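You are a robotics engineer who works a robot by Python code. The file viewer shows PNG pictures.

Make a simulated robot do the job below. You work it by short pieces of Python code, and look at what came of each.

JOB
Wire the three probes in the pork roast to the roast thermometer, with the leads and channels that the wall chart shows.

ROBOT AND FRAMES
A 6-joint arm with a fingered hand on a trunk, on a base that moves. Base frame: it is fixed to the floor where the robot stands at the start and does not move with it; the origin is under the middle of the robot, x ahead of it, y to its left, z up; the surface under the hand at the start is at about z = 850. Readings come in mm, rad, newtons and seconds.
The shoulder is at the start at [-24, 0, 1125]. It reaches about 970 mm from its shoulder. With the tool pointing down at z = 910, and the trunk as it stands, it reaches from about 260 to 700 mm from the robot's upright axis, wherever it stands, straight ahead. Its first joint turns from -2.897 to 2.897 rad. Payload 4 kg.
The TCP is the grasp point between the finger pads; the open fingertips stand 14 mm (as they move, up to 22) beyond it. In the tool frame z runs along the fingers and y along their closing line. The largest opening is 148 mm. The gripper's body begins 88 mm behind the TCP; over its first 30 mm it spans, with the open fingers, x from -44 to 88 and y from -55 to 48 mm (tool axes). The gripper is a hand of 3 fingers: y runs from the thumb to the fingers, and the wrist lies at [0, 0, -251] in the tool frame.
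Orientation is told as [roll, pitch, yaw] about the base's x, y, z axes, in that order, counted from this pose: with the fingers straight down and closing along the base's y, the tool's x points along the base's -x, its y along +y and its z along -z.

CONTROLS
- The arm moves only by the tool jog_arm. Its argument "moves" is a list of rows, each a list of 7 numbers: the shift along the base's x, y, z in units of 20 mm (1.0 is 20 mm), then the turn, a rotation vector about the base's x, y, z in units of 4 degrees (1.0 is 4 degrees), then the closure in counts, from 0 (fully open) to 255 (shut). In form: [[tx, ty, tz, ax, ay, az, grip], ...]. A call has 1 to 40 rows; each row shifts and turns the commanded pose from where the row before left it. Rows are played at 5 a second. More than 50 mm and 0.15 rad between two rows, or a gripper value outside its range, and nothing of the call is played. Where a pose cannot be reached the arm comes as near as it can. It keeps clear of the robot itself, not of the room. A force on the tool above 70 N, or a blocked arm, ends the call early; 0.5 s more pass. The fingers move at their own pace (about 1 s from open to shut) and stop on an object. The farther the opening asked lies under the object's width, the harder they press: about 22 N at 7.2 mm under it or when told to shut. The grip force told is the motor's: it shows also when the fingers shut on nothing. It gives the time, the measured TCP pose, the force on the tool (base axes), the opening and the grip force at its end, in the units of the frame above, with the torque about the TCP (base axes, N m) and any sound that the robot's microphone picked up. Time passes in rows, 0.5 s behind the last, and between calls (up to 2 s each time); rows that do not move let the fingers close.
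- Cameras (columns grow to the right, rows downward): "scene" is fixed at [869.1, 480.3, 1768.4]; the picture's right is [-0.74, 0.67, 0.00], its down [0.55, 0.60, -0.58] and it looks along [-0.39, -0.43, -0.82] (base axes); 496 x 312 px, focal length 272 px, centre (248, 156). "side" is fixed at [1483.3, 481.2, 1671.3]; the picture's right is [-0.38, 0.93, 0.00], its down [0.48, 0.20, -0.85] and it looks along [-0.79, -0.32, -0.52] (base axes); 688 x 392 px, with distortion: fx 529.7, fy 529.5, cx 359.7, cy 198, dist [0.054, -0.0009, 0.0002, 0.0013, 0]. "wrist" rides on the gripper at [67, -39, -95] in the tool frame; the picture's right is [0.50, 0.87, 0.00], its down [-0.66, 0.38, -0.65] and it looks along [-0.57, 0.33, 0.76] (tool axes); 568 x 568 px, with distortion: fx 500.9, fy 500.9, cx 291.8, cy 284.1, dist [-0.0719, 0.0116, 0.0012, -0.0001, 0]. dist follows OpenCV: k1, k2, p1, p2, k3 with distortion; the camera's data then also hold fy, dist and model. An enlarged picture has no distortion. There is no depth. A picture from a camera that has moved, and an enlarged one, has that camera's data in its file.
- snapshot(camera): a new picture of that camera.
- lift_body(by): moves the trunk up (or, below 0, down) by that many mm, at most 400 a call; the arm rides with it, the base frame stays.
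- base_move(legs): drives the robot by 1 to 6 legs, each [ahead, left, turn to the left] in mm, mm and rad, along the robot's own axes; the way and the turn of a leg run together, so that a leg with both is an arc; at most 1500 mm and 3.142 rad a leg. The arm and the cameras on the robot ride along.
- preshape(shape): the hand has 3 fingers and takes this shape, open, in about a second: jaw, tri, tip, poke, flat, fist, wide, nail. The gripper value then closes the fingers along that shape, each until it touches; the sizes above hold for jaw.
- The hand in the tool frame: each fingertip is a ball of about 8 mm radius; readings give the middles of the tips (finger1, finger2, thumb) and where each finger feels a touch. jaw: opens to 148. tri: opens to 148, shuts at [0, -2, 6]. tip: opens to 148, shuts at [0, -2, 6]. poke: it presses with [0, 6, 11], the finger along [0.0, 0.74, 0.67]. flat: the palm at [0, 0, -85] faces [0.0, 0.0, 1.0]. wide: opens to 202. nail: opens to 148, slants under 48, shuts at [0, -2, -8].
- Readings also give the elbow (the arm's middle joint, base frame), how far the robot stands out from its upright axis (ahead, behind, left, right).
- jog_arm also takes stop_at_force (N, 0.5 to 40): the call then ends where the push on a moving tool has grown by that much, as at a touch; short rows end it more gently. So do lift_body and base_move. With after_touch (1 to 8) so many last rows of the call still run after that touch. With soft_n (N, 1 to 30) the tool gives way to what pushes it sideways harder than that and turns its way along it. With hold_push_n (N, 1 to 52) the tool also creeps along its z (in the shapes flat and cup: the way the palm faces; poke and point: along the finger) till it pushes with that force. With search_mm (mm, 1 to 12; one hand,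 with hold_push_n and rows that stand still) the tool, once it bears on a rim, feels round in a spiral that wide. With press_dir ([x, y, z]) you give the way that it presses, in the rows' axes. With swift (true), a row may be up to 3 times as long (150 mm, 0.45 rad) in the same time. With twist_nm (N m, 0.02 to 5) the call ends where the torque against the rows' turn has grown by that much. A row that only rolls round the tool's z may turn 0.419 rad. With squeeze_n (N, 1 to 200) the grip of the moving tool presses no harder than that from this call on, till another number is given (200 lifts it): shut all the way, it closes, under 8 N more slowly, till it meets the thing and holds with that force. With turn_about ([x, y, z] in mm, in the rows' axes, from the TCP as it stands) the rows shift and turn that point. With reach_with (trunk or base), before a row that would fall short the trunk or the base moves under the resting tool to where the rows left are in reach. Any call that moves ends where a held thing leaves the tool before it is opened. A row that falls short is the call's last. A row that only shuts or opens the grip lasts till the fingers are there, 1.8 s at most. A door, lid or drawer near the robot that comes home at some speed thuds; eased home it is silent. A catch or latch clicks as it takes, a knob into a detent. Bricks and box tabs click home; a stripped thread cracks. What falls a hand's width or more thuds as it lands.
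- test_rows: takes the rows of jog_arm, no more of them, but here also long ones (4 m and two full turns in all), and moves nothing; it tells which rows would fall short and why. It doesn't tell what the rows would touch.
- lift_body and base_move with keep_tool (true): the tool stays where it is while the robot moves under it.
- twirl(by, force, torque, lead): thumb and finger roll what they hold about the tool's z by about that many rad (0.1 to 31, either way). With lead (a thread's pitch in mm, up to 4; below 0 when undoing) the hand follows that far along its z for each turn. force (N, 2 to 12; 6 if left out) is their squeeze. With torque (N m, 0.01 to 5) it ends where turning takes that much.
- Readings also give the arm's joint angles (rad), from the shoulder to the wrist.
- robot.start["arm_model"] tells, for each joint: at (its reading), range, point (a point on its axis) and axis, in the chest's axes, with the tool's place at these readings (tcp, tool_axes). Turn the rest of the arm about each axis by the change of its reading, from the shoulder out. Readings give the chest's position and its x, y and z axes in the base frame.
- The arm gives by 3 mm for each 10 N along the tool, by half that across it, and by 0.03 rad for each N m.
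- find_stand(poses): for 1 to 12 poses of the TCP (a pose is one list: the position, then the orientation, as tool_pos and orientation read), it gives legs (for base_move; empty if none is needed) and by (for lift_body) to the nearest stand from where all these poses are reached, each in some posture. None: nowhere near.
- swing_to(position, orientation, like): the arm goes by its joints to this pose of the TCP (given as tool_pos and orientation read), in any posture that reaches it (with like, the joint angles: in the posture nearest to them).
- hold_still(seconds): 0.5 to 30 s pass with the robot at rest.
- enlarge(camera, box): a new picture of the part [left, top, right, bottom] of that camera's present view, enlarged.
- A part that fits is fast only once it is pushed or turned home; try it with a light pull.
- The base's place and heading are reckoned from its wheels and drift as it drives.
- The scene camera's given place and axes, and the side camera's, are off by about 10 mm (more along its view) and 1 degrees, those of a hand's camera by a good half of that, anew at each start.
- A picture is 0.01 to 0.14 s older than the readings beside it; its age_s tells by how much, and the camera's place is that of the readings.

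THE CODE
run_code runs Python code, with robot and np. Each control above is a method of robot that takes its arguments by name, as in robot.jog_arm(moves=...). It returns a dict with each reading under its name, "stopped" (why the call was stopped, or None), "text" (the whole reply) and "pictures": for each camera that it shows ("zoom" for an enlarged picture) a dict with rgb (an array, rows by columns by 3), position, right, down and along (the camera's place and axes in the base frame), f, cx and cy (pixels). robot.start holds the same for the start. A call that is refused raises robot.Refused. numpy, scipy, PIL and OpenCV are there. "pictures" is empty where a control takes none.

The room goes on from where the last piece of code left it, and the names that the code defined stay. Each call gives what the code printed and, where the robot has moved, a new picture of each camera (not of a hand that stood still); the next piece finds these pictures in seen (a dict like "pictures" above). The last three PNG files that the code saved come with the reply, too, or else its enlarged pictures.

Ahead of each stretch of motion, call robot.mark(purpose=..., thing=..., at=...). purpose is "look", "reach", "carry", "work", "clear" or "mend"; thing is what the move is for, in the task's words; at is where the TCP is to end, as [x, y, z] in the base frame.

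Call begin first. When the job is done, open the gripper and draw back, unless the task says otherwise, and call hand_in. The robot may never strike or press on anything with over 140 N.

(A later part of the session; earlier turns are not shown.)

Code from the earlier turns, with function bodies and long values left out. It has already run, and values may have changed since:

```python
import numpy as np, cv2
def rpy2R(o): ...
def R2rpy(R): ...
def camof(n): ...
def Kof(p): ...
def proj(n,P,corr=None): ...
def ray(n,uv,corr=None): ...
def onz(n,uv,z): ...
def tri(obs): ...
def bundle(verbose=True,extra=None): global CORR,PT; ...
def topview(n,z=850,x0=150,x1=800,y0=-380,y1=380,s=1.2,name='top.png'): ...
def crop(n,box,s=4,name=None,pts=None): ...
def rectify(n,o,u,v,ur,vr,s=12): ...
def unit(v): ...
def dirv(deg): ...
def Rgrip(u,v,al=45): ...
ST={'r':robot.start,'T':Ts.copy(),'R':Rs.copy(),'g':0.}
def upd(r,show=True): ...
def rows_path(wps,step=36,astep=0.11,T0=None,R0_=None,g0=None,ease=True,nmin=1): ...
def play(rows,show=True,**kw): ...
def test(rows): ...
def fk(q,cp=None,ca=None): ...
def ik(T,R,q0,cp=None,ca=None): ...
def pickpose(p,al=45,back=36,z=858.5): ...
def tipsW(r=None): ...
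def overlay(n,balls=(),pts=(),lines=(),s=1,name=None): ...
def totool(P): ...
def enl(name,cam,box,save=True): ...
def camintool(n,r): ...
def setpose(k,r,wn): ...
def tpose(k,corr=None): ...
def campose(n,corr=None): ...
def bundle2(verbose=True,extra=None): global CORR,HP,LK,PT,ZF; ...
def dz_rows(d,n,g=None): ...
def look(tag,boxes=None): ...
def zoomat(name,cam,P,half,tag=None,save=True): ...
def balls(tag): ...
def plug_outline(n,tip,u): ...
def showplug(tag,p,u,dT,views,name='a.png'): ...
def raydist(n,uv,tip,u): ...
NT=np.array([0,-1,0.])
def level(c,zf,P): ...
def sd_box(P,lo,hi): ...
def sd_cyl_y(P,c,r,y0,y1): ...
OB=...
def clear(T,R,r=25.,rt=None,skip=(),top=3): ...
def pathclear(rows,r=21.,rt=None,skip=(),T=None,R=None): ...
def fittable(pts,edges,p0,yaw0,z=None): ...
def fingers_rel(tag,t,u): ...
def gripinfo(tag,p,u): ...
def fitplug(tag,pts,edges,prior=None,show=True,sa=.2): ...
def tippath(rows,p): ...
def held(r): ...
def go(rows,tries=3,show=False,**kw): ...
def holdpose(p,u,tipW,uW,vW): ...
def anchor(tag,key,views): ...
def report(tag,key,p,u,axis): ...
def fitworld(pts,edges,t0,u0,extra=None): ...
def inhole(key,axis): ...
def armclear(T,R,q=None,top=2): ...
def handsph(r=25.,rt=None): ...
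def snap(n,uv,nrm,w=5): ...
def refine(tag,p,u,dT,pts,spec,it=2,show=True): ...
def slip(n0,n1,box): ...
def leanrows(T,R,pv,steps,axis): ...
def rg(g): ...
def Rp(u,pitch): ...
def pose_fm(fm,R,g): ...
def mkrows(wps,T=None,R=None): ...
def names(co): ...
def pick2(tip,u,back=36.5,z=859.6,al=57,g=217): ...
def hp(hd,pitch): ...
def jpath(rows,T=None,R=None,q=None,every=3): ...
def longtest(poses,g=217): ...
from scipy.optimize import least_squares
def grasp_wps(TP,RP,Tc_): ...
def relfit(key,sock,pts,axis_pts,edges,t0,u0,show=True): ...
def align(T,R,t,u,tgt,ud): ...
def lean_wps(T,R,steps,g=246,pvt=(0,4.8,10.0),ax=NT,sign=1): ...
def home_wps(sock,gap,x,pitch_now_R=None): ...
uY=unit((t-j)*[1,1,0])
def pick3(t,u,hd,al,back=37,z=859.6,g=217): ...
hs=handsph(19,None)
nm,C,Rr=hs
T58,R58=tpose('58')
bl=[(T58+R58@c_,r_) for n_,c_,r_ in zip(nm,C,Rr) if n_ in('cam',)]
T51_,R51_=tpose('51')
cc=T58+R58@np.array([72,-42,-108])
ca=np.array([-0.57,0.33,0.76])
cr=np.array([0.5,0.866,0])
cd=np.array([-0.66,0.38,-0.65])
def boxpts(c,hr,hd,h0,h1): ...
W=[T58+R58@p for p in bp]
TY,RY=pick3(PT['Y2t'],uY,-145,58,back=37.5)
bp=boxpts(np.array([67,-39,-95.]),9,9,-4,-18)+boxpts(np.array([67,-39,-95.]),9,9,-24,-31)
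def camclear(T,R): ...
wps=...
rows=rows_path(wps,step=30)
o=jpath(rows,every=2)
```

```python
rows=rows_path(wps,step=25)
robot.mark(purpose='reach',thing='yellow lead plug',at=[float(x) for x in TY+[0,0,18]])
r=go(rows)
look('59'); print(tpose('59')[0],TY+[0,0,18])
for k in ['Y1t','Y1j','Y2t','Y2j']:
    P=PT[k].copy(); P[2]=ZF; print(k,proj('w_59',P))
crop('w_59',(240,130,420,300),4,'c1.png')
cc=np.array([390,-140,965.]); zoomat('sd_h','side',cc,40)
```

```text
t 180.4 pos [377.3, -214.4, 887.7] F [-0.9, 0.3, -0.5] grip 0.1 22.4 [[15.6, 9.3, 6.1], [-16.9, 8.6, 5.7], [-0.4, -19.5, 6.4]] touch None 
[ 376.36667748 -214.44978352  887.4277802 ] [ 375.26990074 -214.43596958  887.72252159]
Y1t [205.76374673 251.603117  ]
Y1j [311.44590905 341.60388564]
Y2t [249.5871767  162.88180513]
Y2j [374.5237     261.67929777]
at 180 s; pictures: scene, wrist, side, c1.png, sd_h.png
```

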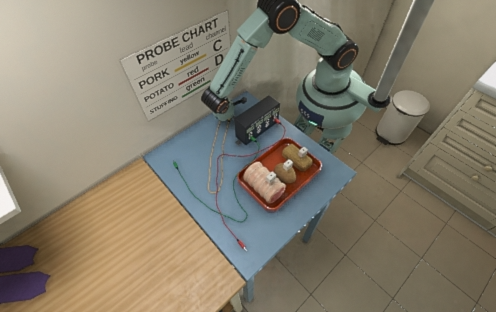

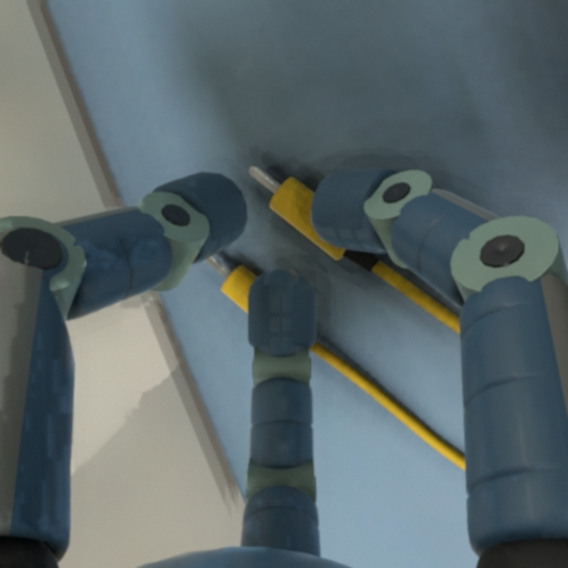

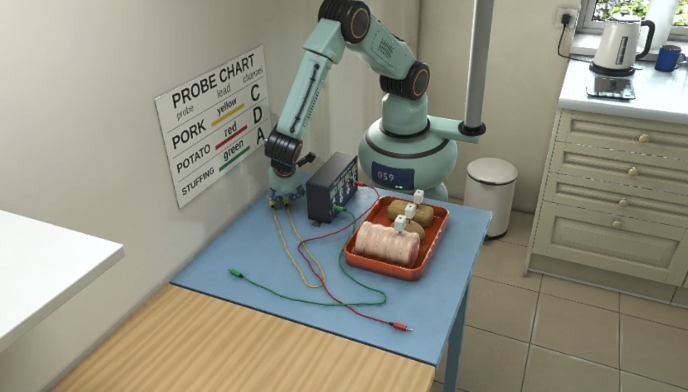

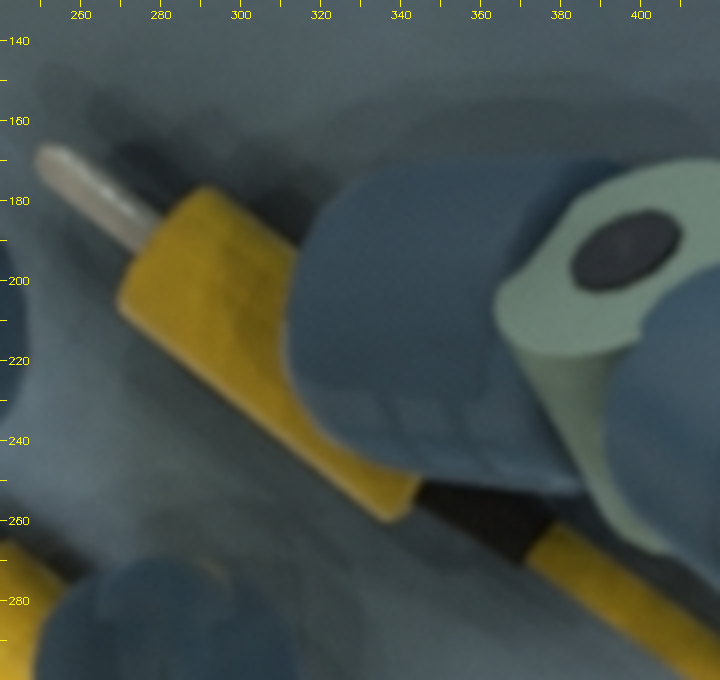

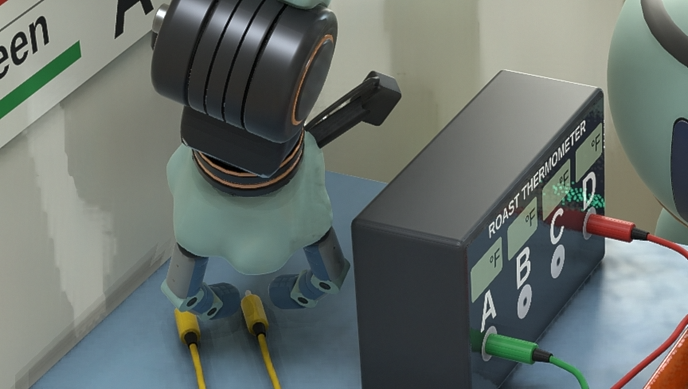

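```python
def handoff(view,obs):
    def f(d):
        e=[]
        for P,uv in obs:
            P=np.array(P,float).copy(); P[2]=ZF; e+=list(proj(view,P-np.array([d[0],d[1],0]))-uv)
        return e
    s=least_squares(f,[0,0]); print('hand offset',s.x.round(2),np.round(s.fun,1)); return np.array([*s.x,0])
d=handoff('w_59',[(PT['Y2t'],(249.5,167.3)),(PT['Y2j'],(375.5,265.7))])
T59,R59=tpose('59'); Tc_=T59+d+[0,0,0.1]
ST['T'],ST['R']=Tc_,R59
rows=mkrows(grasp_wps(TY,RY,Tc_))
robot.mark(purpose='reach',thing='yellow lead plug',at=[float(x) for x in TY+[0,0,-2.8]])
r=go(rows,squeeze_n=10)
look('60'); print(tpose('60')[0],balls('60'))
crop('w_60',(195,150,365,310),4,'c1.png')
```

```text
hand offset [-1.34  0.29] [ 0.7 -0.2 -0.6  0.2]
STOPPED stopped in row 6: the held thing left the tool; the commanded pose is now the measured one
t 182.8 pos [375.4, -214.7, 867.5] F [0.6, 0.3, -0.2] grip 10.2 14.7 [[9.5, 3.2, 2.9], [-10.2, 2.7, 2.7], [0.3, -7.8, 1.8]] touch [[5.9, 4.6, 9.4], [-5.5, 5.9, 9.2], [-0.5, -4.7, 6.9]] 
t 183.2 pos [375.4, -214.7, 867.4] F [-0.7, 0.6, 0.8] grip 10.0 14.7 [[9.5, 3.2, 2.9], [-10.2, 2.7, 2.7], [0.0, -7.6, 1.5]] touch [[5.5, 4.8, 8.6], [-4.8, 5.3, 8.4], None] 
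[ 375.69615599 -215.17994417  867.15110354] [(array([ 371.21850416, -206.73680627,  862.96015418]), 8), (array([ 382.27563169, -223.04189082,  863.47410825]), 8), (array([ 369.75897996, -219.33451572,  869.88962065]), 8)]
at 183 s; pictures: scene, wrist, side, c1.png
```

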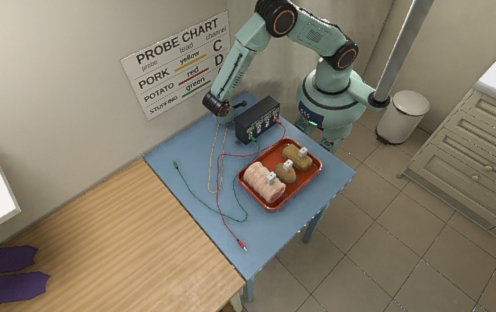

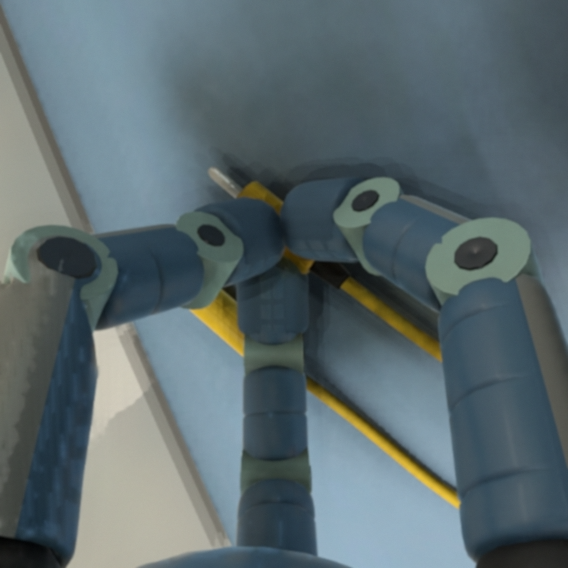

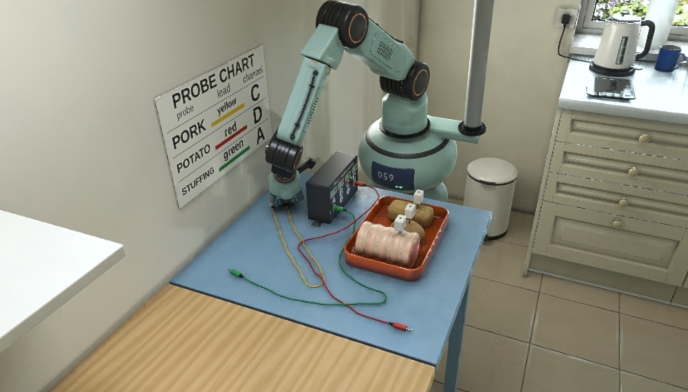

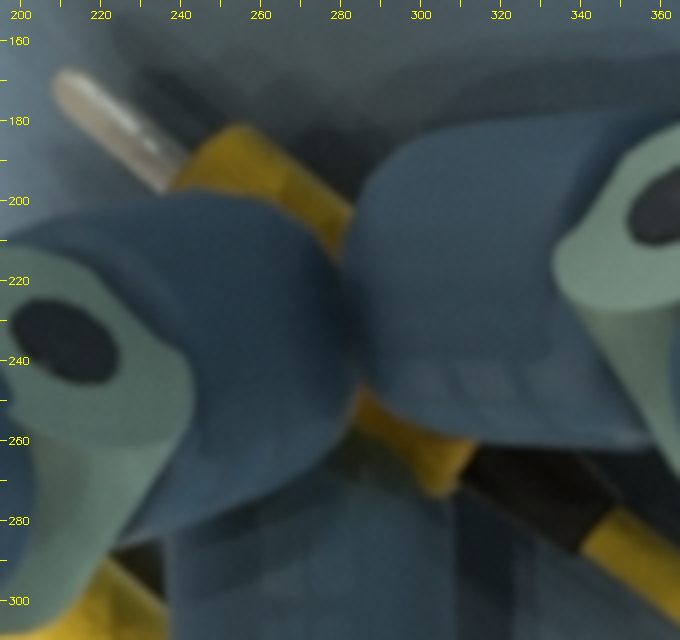

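```python
T60,R60=tpose('60'); ST['T'],ST['R']=T60,R60
pT=np.array([-0.4,-24.5,28.0])
RC=hp(-91,58.5); TC=PT['C']+[0,9.5,0.6]-RC@pT; print(TC)
wps=[(T60+[0,-1,14],R60,246),(T60+[22,-4,55],hp(-144,60),246),(np.array([470,-180,958.]),hp(-138,64),246),(np.array([515,-85,972.]),hp(-125,66),246),(np.array([490,0,975.]),hp(-112,64),246),(np.array([410,16,965.]),hp(-100,61),246),(np.array([335,10,938.]),hp(-93,59),246),(TC+[5,5,13],RC,246),(TC,RC,246)]
rows=rows_path(wps,step=21,astep=0.08)
print(len(rows)); o=jpath(rows,every=2); print(min(camclear(a[0],a[1]) for a in o))
print(robot.test_rows(moves=rows)['text'].split('\n')[0])
```

```text
[298.3871581   -6.52155158 901.64969804]
29
0 [ 376. -216.  875.] [ 0.27  0.7   1.71 -0.46  1.02 -0.56] 0.0 [(8.0, 'therm', 'cam'), (58.9, 'wall', 'f2dist')] ([(21.3, 'therm')], np.float64(0.0))
2 [ 386. -218.  909.] [ 0.28  0.64  1.69 -0.43  1.07 -0.62] 0.0 [(22.9, 'therm', 'f1prox'), (55.6, 'wall', 'tmid')] ([(50.0, 'therm')], np.float64(0.0))
4 [ 415. -215.  935.] [ 0.26  0.63  1.6  -0.4   1.14 -0.69] 0.0 [(23.9, 'therm', 'f1mid'), (57.0, 'wall', 'tmid')] ([(80.2, 'therm')], np.float64(0.0))
6 [ 452. -195.  952.] [ 0.22  0.64  1.5  -0.37  1.2  -0.73] 0.0 [(29.1, 'therm', 'f1mid'), (75.2, 'wall', 'tmid')] ([(106.1, 'therm')], np.float64(0.0))
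8 [ 480. -169.  961.] [ 0.16  0.65  1.43 -0.36  1.23 -0.76] 0.0 [(45.0, 'therm', 'f1dist'), (99.1, 'wall', 'tmid')] ([(125.9, 'therm')], np.float64(0.0))
10 [ 503. -132.  968.] [ 0.09  0.66  1.38 -0.36  1.25 -0.79] 0.0 [(63.6, 'therm', 'f1dist'), (105.3, 'tab', 'f1dist')] ([(143.0, 'therm')], np.float64(0.0))
12 [515. -91. 972.] [ 0.01  0.66  1.38 -0.36  1.25 -0.8 ] 0.0 [(72.8, 'therm', 'f1dist'), (101.3, 'pork', 'f1mid')] ([(151.4, 'therm')], np.float64(0.0))
14 [510. -46. 974.] [-0.08  0.63  1.43 -0.39  1.23 -0.79] 0.0 [(68.5, 'pork', 'f1mid'), (72.7, 'therm', 'f1dist')] ([(138.8, 'pork')], np.float64(0.0))
16 [495.  -6. 975.] [-0.17  0.59  1.51 -0.42  1.2  -0.78] 0.0 [(44.6, 'pork', 'f1dist'), (65.7, 'therm', 'tdist')] ([(126.4, 'probe_pork')], np.float64(0.0))
18 [467.   9. 973.] [-0.22  0.52  1.65 -0.48  1.14 -0.77] 0.0 [(43.9, 'pork', 'f2dist'), (51.6, 'therm', 'tdist')] ([(111.4, 'probe_pork')], np.float64(0.0))
20 [421.  16. 967.] [-0.28  0.44  1.86 -0.56  1.04 -0.72] 0.0 [(39.6, 'therm', 'tdist'), (42.9, 'pork', 'f2mid')] ([(108.3, 'probe_pork')], np.float64(0.0))
22 [380.  15. 957.] [-0.32  0.38  2.03 -0.63  0.96 -0.66] 0.0 [(38.0, 'therm', 'tdist'), (54.3, 'tray', 'f1dist')] ([(105.8, 'probe_potato')], np.float64(0.0))
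24 [342.  11. 941.] [-0.36  0.34  2.18 -0.72  0.88 -0.57] 0.0 [(33.2, 'therm', 'tmid'), (41.2, 'tray', 'f1dist')] ([(97.8, 'probe_stuff')], np.float64(0.0))
26 [307.   1. 919.] [-0.37  0.34  2.31 -0.83  0.79 -0.45] 0.0 [(20.8, 'therm', 'tmid'), (27.2, 'tray', 'f1dist')] ([(83.5, 'probe_stuff')], np.float64(0.0))
28 [298.  -7. 902.] [-0.36  0.38  2.35 -0.89  0.74 -0.38] 0.0 [(12.5, 'therm', 'tmid'), (20.3, 'tray', 'f2mid')] ([(75.2, 'probe_stuff')], np.float64(0.0))
16.4527795202677
every row is in reach
at 183 s; pictures: scene, wrist, side
```

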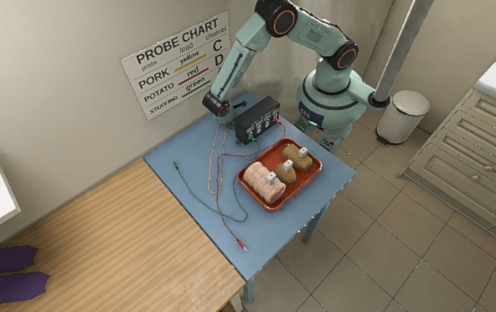

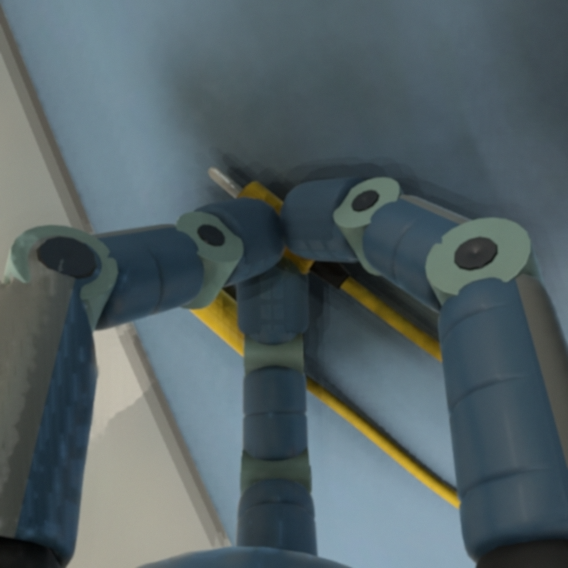

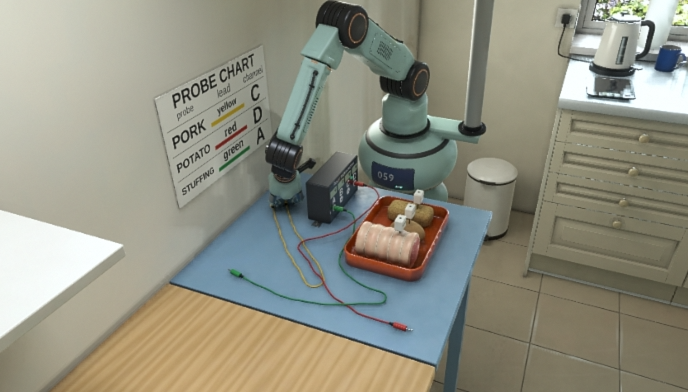

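```python
wps=[(T60+[0,-1,14],R60,246),(T60+[22,-4,55],hp(-144,60),246),(np.array([470,-180,958.]),hp(-141,64),246),(np.array([512,-92,974.]),hp(-134,66),246),(np.array([482,-14,978.]),hp(-122,65),246),(np.array([408,6,968.]),hp(-105,62),246),(np.array([335,6,938.]),hp(-94,59),246),(TC+[5,4,13],RC,246),(TC,RC,246)]
rows=rows_path(wps,step=19,astep=0.08)
print(len(rows)); pathclear(rows,r=12)
robot.mark(purpose='carry',thing='yellow lead plug to channel C',at=[float(x) for x in TC])
r=go(rows)
look('61'); print(tpose('61')[0])
zoomat('sd_61','side',PT['C']+np.array([0,20,5]),20,save=False); zoomat('s_61','scene',PT['C']+np.array([0,20,5]),20,save=False)
crop('w_61',(155,110,365,310),4,'c1.png')
crop('sd_61',(260,160,420,250),5,'c2.png')
crop('s_61',(195,115,305,205),7,'c3.png')
```

```text
31
clearance [(7.6, 'therm', 'cam', 0), (13.3, 'therm', 'palm', 1), (21.4, 'therm', 'palm', 2), (26.2, 'therm', 'f1prox', 3), (27.5, 'therm', 'f1prox', 4), (25.8, 'therm', 'f1mid', 5), (27.7, 'therm', 'f1mid', 6), (36.2, 'therm', 'f1mid', 7), (44.0, 'therm', 'f1mid', 8), (50.0, 'therm', 'f1dist', 9), (58.5, 'therm', 'f1dist', 10), (65.9, 'therm', 'tdist', 11), (70.5, 'therm', 'tdist', 12), (74.4, 'therm', 'tdist', 13), (74.1, 'therm', 'tdist', 14), (70.1, 'therm', 'tdist', 15), (63.5, 'therm', 'tdist', 16), (57.7, 'therm', 'tdist', 17), (52.7, 'therm', 'tdist', 18), (44.9, 'therm', 'tdist', 19), (37.5, 'therm', 'tdist', 20), (35.2, 'therm', 'tdist', 21), (35.6, 'therm', 'tdist', 22), (35.2, 'therm', 'tdist', 23), (34.6, 'therm', 'tdist', 24), (34.4, 'therm', 'tmid', 25), (33.4, 'therm', 'tmid', 26), (30.0, 'therm', 'tmid', 27), (23.3, 'therm', 'tmid', 28), (19.3, 'therm', 'tmid', 29), (17.4, 'therm', 'tmid', 30)]
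t 189.9 pos [298.0, -6.2, 900.3] F [-0.2, -0.2, 0.1] grip 10.1 14.6 [[9.5, 3.2, 2.9], [-10.3, 2.4, 3.2], [0.0, -7.6, 1.5]] touch [[5.4, 4.8, 9.4], [-5.6, 4.3, 9.5], None] 
[298.26085008  -6.73938502 900.59723762]
at 190 s; pictures: scene, wrist, side, c1.png, c2.png, c3.png
```

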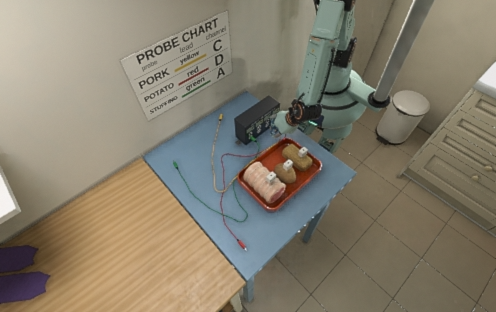

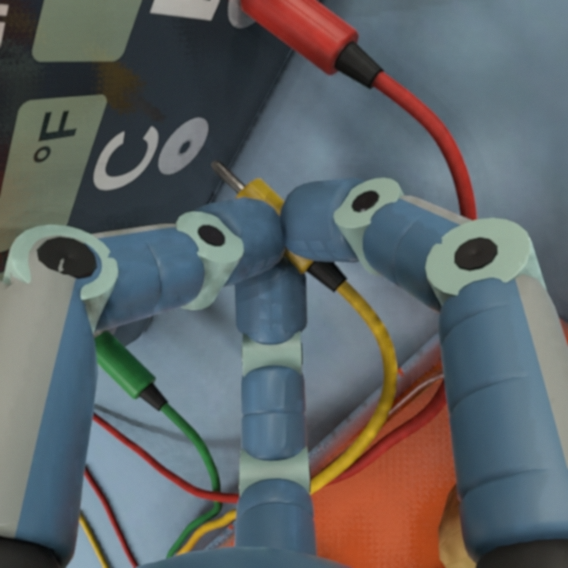

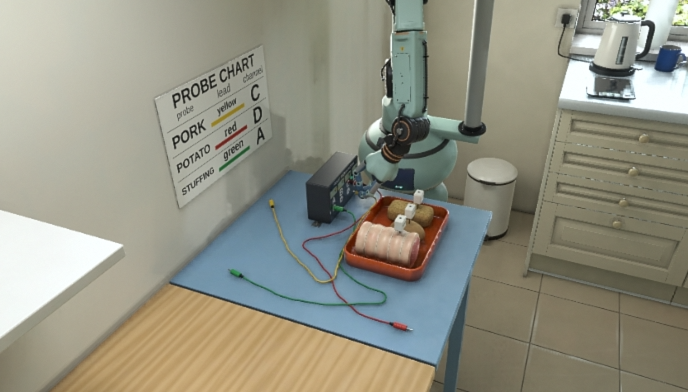

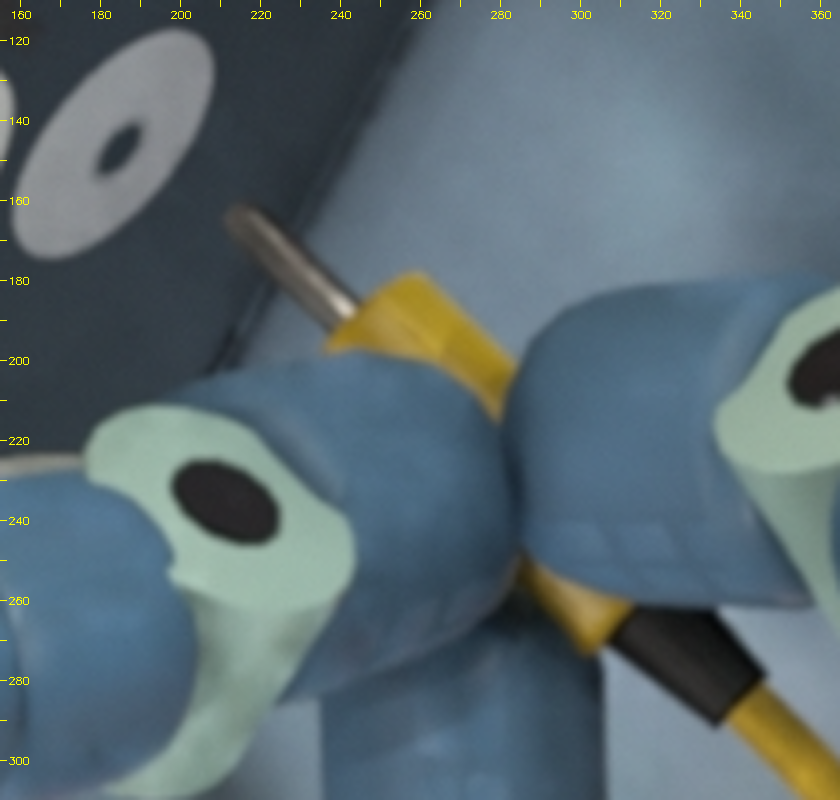

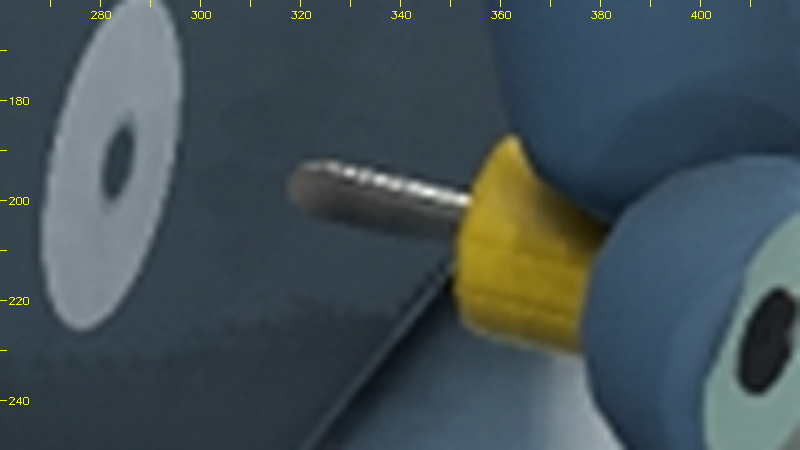

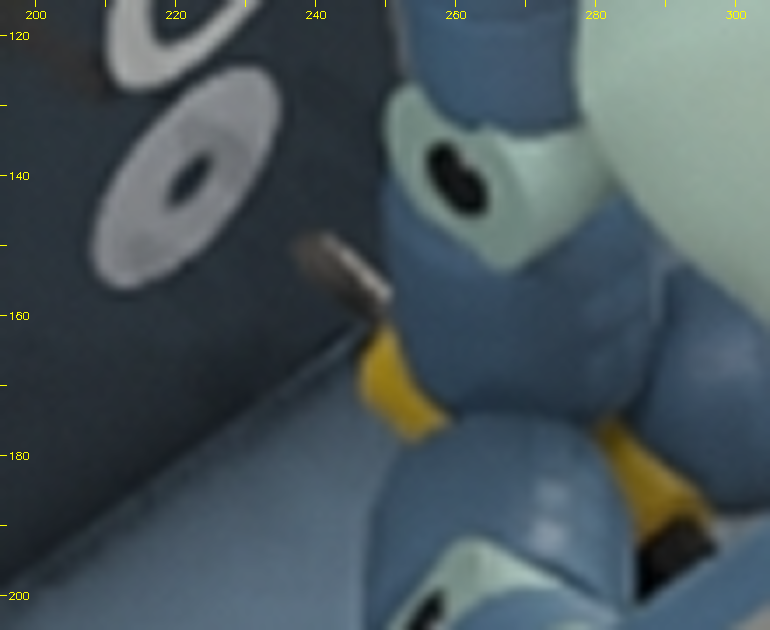

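```python
tY,uY2=relfit('C',{'w_61':(184.5,147.2),'sd_61':(283.3,192.2),'s_61':(222,140.8)},
 [('w_61',(212,162),0,1),('sd_61',(317.3,196.8),0,1),('s_61',(237.5,149.5),0,0.5),('w_61',(340.5,285),52,0.7)],
 [('w_61',(239,187.5),1),('sd_61',(350,203.2),1),('sd_61',(325,198.2),1),('s_61',(249,158),0.5)],
 [('sd_61',(355,226),6),('sd_61',(375,230.3),6),('w_61',(263,180.5),6),('w_61',(282,199),6),('w_61',(286,257),6),('w_61',(300,272),6)],PT['C']+[0,10,0],NT)
T61,R61=tpose('61'); print(R61.T@(tY-T61),R61.T@uY2, 'back',(tY-(balls('61')[0][0]+balls('61')[1][0])/2)@uY2, np.degrees(np.arcsin(-R61[2,2])))
```

```text
off {'w_61': array([-0.7, -0.1]), 'sd_61': array([0.8, 0.7]), 's_61': array([ 0.1, -0. ])} 
tip-sock [-2.07  9.99 -0.33] u [-0.04  -0.999 -0.016] yaw -92.3 pitch -0.9 res [-0.04  0.03 -0.04 -0.03 -0.09  0.1  -0.02 -0.03  0.03 -0.44  0.13 -0.27
 -0.14  0.16 -0.01  0.2   0.08  0.02  0.01 -0.21 -0.52 -0.15]
[  1.599922   -23.98843521  27.53755887] [ 0.02589978 -0.84382219  0.53599749] back 35.781743771490845 58.52248041717671
at 190 s; pictures: none, as the robot has not moved
```

```python
ST['T'],ST['R']=T61,R61
wps=[]
for d in [6,2.5,0,-2.0,-3.7]:
    T_,R_=align(T61,R61,tY,uY2,PT['C']+[0,d,0.15],NT); wps.append((T_,R_,246))
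rows=mkrows(wps)
robot.mark(purpose='work',thing='yellow lead plug into channel C',at=[float(x) for x in wps[-1][0]])
r=go(rows,stop_at_force=2.2)
look('62'); print(tpose('62')[0],wps[-1][0])
zoomat('sd_62','side',PT['C']+np.array([0,20,5]),20,save=False)
crop('w_62',(155,110,365,310),4,'c1.png')
crop('sd_62',(260,120,440,250),4,'c2.png')
```

```text
t 191.3 pos [298.0, -19.2, 902.0] F [-0.4, 2.3, 0.3] grip 9.4 14.6 [[9.5, 3.2, 2.9], [-10.3, 2.4, 3.2], [0.0, -7.6, 1.5]] touch [[5.3, 4.4, 9.6], [-5.6, 3.8, 9.1], None] 
[298.44688761 -19.17759546 901.78142813] [298.9266241  -20.19935535 900.50506701]
at 191 s; pictures: scene, wrist, side, c1.png, c2.png
```

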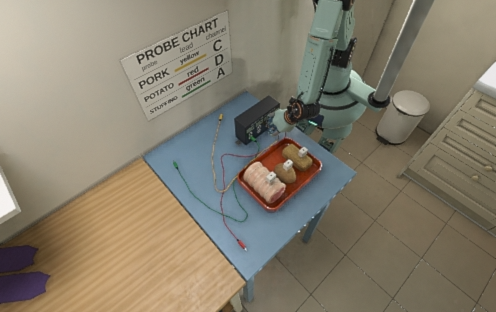

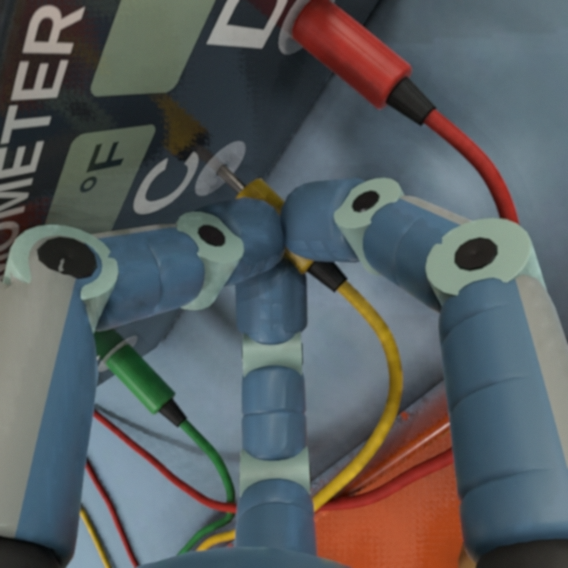

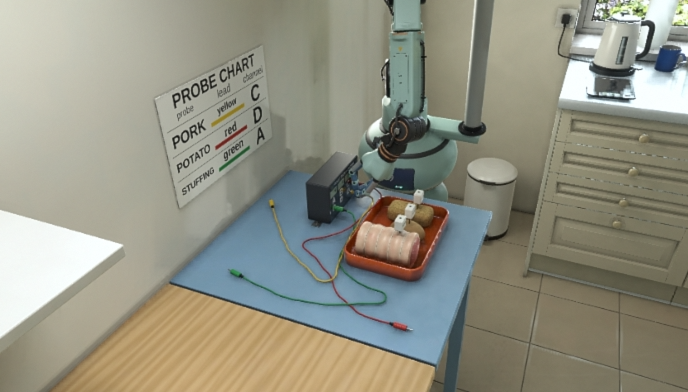

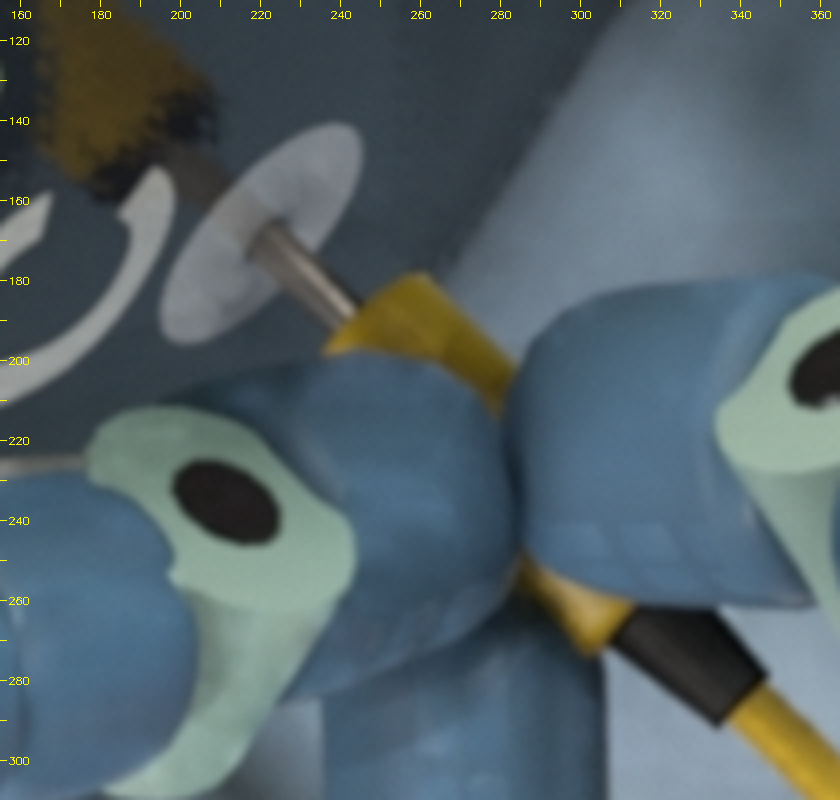

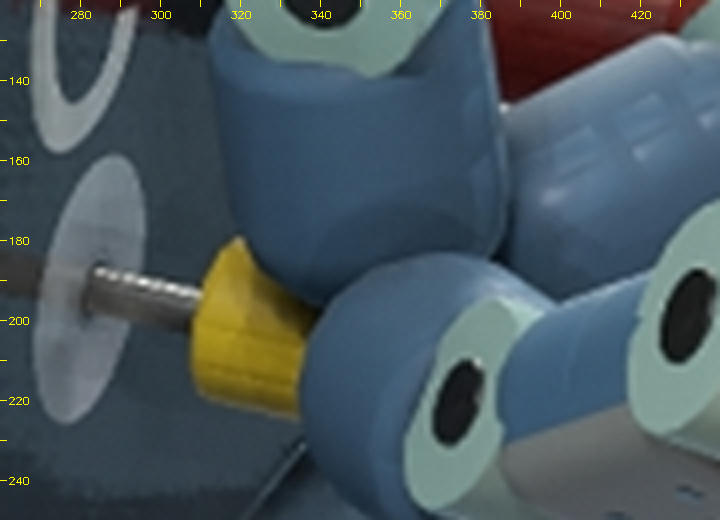

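```python
T62,R62=tpose('62'); ST['T'],ST['R']=T62,R62
pv0=T62+R62@np.array([0,4.8,10.0])
wps=lean_wps(T62,R62,[(3,0.4),(6,1.7),(9,3.1),(11,4.4),(12,5.2)])
robot.mark(purpose='work',thing='yellow lead plug into channel C',at=[float(x) for x in wps[-1][0]])
r=go(mkrows(wps))
look('63'); T63,R63=tpose('63'); pv1=T63+R63@np.array([0,4.8,10.0]); print(pv0,pv1)
zoomat('sd_63','side',PT['C']+np.array([0,20,5]),20,save=False)
crop('sd_63',(260,120,440,250),4,'c1.png')
gap=14-3.6-(pv0[1]-pv1[1]); print('gap',gap)
if 5<gap<8.5 and r['gripper_width']>12:
    ST['T'],ST['R']=T63+np.array([0,-0.9,0]),R63
    wps=home_wps(PT['C'],gap,298.5)
    r=go(mkrows(wps)[:5],squeeze_n=12)
    look('64'); print(tpose('64')[0],balls('64'))
    zoomat('sd_64','side',PT['C']+np.array([0,20,5]),20,save=False)
    crop('w_64',(175,110,385,310),4,'c3.png')
    crop('sd_64',(260,120,440,250),4,'c2.png')
```

```text
STOPPED stopped in row 4: the held thing left the tool; the commanded pose is now the measured one
t 192.4 pos [298.1, -19.2, 902.4] F [0.9, 1.3, -0.2] grip 9.9 14.5 [[9.5, 3.2, 2.9], [-9.4, 3.5, 3.4], [0.0, -7.6, 1.5]] touch [[6.0, 4.4, 8.9], [-5.9, 4.1, 8.9], None] 
t 193.4 pos [300.9, -19.9, 901.1] F [0.4, 3.1, -0.1] grip 10.3 14.5 [[10.7, 4.1, 2.5], [-9.4, 3.5, 3.4], [0.0, -7.6, 1.5]] touch [[5.6, 5.7, 10.0], [-5.6, 4.7, 9.7], None] 
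[298.41252946 -20.51307298 890.76982882] [300.34921784 -23.82040214 890.33857737]
gap 7.092670842780008
t 195.3 pos [297.2, -7.6, 903.2] F [0.4, 2.8, 1.7] grip 0.0 2.8 [[7.8, 5.0, 6.3], [-5.8, 3.0, 5.4], [-0.1, -9.9, 6.7]] touch [None, [-2.9, 3.8, 12.6], None] 
[297.61392505  -8.60203656 903.54282372] [(array([289.81087191, -10.51065462, 895.73260357]), 8), (array([303.41038091, -11.04119311, 897.8637732 ]), 8), (array([297.69981684, -19.96155804, 907.2662488 ]), 8)]
at 195 s; pictures: scene, wrist, side, c1.png, c3.png, c2.png
```

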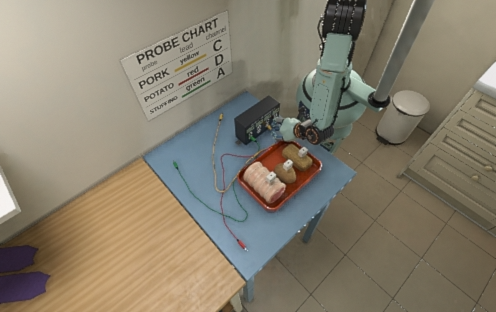

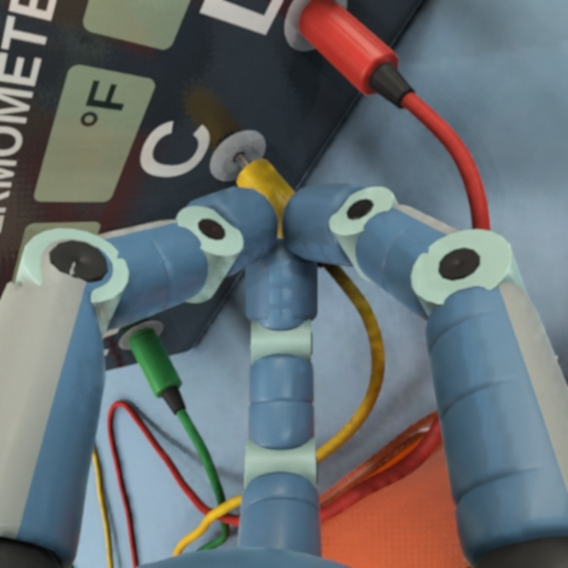

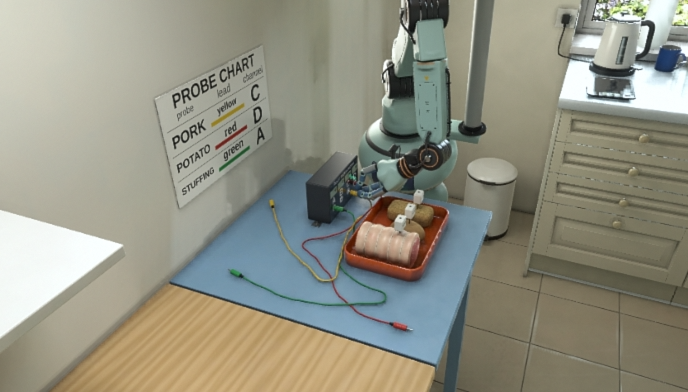

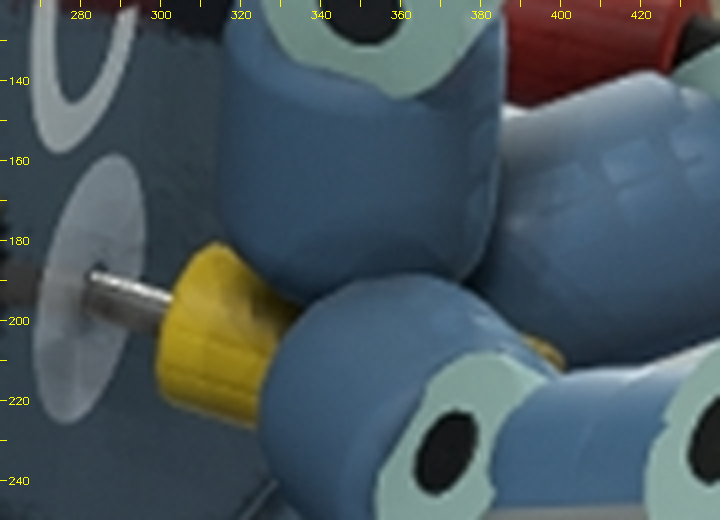

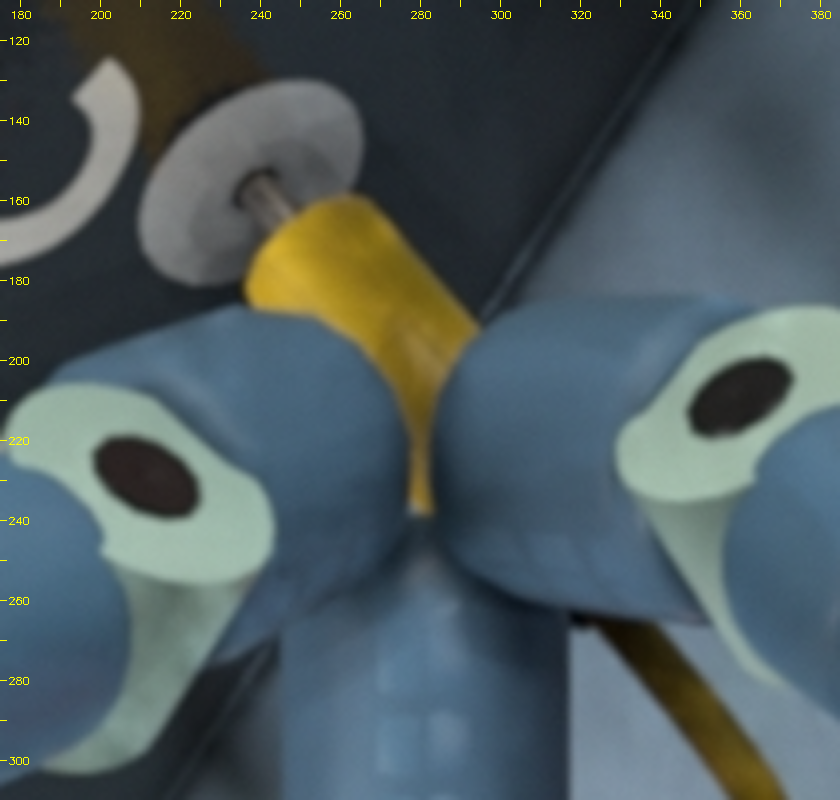

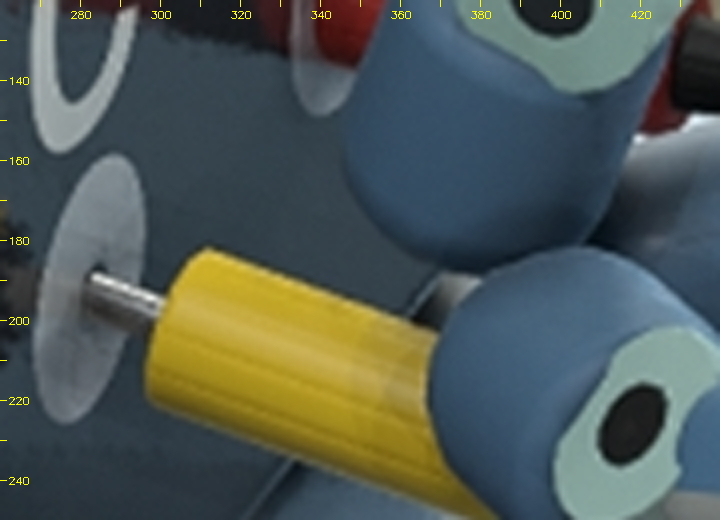

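```python
tY3,uY3=relfit('C',{'w_64':(239,157),'sd_64':(283.3,192.2)},
 [('sd_64',(304,201.7),14,0.5),('w_64',(251,173),14,0.3)],
 [('w_64',(244,164),1),('sd_64',(297,198.2),1),('sd_64',(286,193.3),1)],
 [('sd_64',(302,223),6),('sd_64',(380,248.3),6),('sd_64',(314,182.3),6),('sd_64',(366,201.5),6),('w_64',(268,162),6),('w_64',(293,191),6),('w_64',(238,186),6)],PT['C']+[0,-7,0],NT)
print('rear',tY3-uY3*42)
T64,R64=tpose('64'); print(T64+R64@np.array([-2.9,3.8,12.6]))
print(ST['r']['text'][:400])
```

```text
off {'w_64': array([-0.4, -0.9]), 'sd_64': array([0.8, 0.7])} 
tip-sock [ 0.18 -6.88  0.72] u [-0.026 -0.991  0.128] yaw -91.5 pitch 7.4 res [-0.08  0.01  0.11 -0.05  0.   -0.04 -0.03  0.01  0.3   0.41 -0.2   0.12
 -0.16  0.13 -0.02  0.05]
rear [299.42625717 -16.78613334 885.31066539]
[300.50338144 -16.23957526 892.82232726]
t: 195.3
tool_pos: [297.2, -7.6, 903.2]
orientation: [-0.911, 0.001, -0.002]
wrist_force: [0.4, 2.8, 1.7]
torque: [0.03, 0.0, 0.01]
gripper_width: 2.8
grip_force: 0.0
shape: jaw
fingertips: [[7.8, 5.0, 6.3], [-5.8, 3.0, 5.4], [-0.1, -9.9, 6.7]]
touch: [-, [-2.9, 3.8, 12.6], -]
joint angles: [-0.524, 0.581, 0.0, 2.246, -0.969, 1.073, -0.159]
elbow: [220.4, 118.6, 1389.3]
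joints allow a turn about t
at 195 s; pictures: none, as the robot has not moved
```

```python
rows=[[0.02,0.16,0.0,0,0,0,255],[0.025,0.04,-0.06,0,0,0,255],[0,0,0,0,0,0,255]]
robot.mark(purpose='mend',thing='yellow lead plug at channel C',at=[298.7,-5.5,902.0])
r=play(rows,show=False,squeeze_n=12)
print(r['stopped'],r['tool_pos'],r['wrist_force'],r['fingertips'],r.get('touch'),r['gripper_width'],r['grip_force'])
look('65'); print(tpose('65')[0],balls('65'))
zoomat('sd_65','side',PT['C']+np.array([0,20,5]),20,save=False)
crop('w_65',(175,110,385,310),4,'c3.png')
crop('sd_65',(260,130,440,270),4,'c2.png')
```

```text
None [297.9, -5.5, 901.9] [0.0, 0.2, 0.4] [[6.6, 3.1, 6.1], [-5.1, 3.4, 5.7], [0.4, -6.7, 5.6]] None 0.0 11.8
[297.94568158  -5.1266381  902.22217996] [(array([291.33982332,  -8.03759091, 896.03598643]), 8), (array([303.0410813 ,  -7.56807358, 896.04672091]), 8), (array([297.52297886, -13.65444153, 904.09511645]), 8)]
at 196 s; pictures: scene, wrist, side, c3.png, c2.png
```

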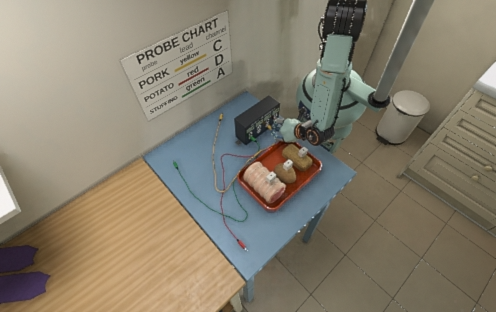

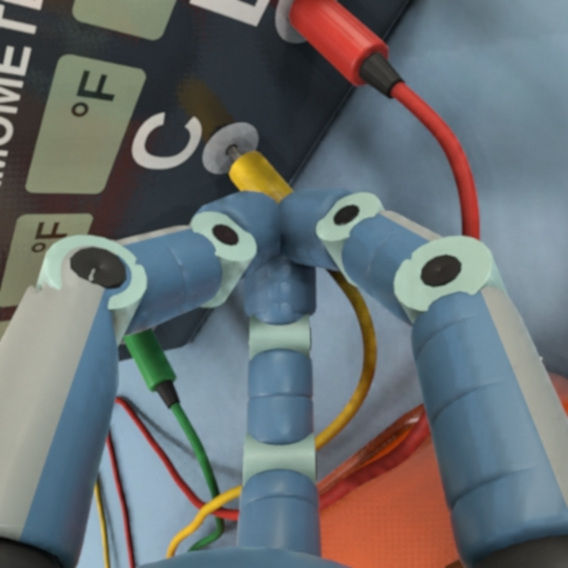

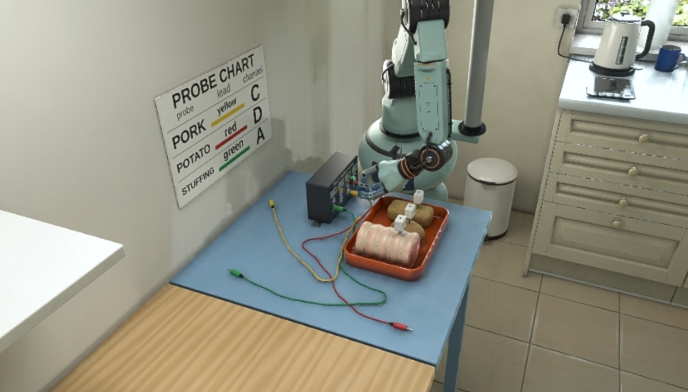

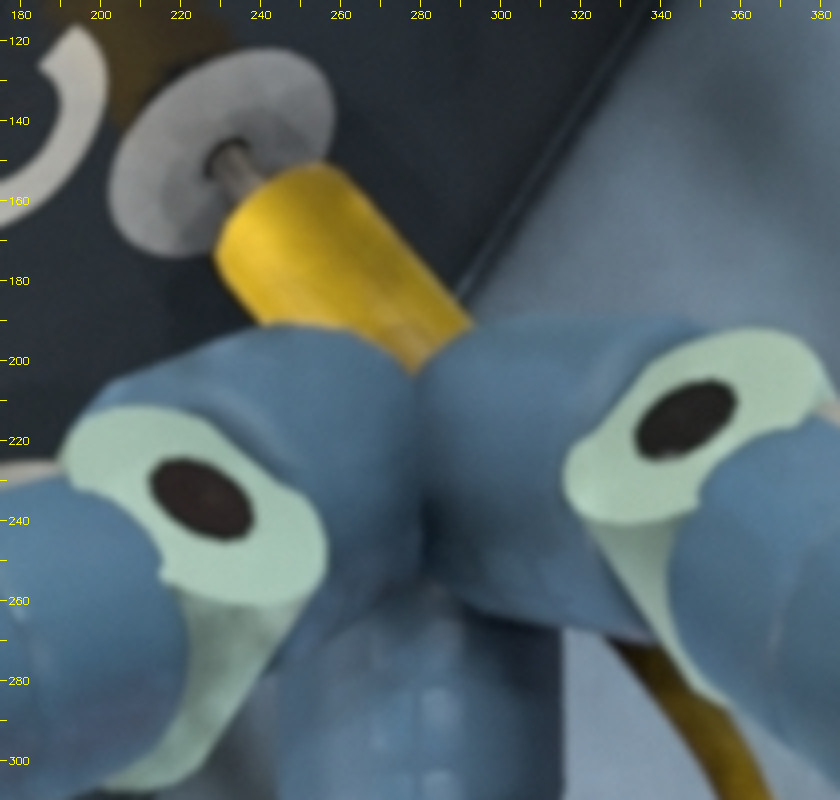

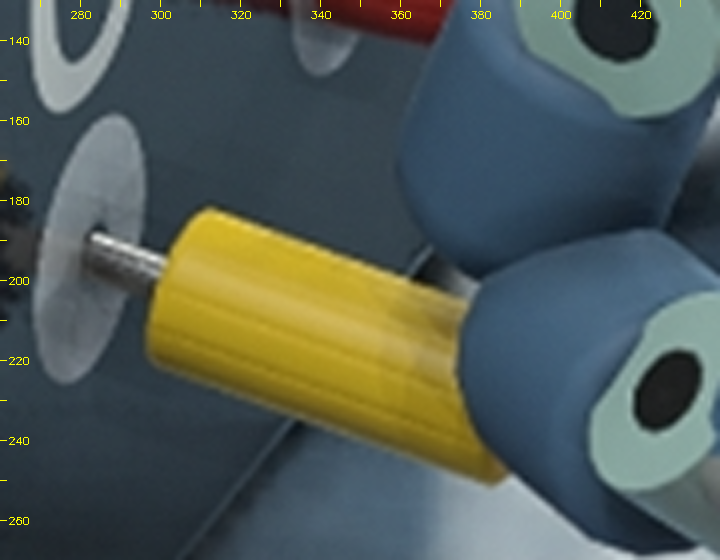

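```python
st=[(1.0,-2.0,-1.3),(0.7,-2.2,-0.8),(0,-2,0.6),(-0.3,-1.8,1.4),(-0.3,-1.8,1.4),(-0.3,-2,1.0),(0,-2,0.4),(0,-2,0.2),(0,-1.6,0.1)]
rows=[[a/20,b/20,c/20,0,0,0,255] for a,b,c in st]
robot.mark(purpose='work',thing='yellow lead plug into channel C',at=[298.5,-15.5,905.0])
r=play(rows,show=False,squeeze_n=12,stop_at_force=16)
print(r['stopped'],r['tool_pos'],r['wrist_force'],r['fingertips'],r.get('touch'),r.get('heard'))
look('66')
zoomat('sd_66','side',PT['C']+np.array([0,20,5]),20,save=False)
crop('sd_66',(260,120,440,250),4,'c2.png')
enl('sd_all','side',[215,140,455,350],save=False)
topview('sd_all',z=852,x0=200,x1=800,y0=-320,y1=340,s=1.3,name='top.png')
```

```text
None [299.5, -21.7, 905.5] [-0.5, 1.4, 3.5] [[6.6, 3.1, 6.1], [-5.1, 3.4, 5.7], [0.4, -6.7, 5.6]] None None
at 199 s; pictures: scene, wrist, side, c2.png, top.png
```

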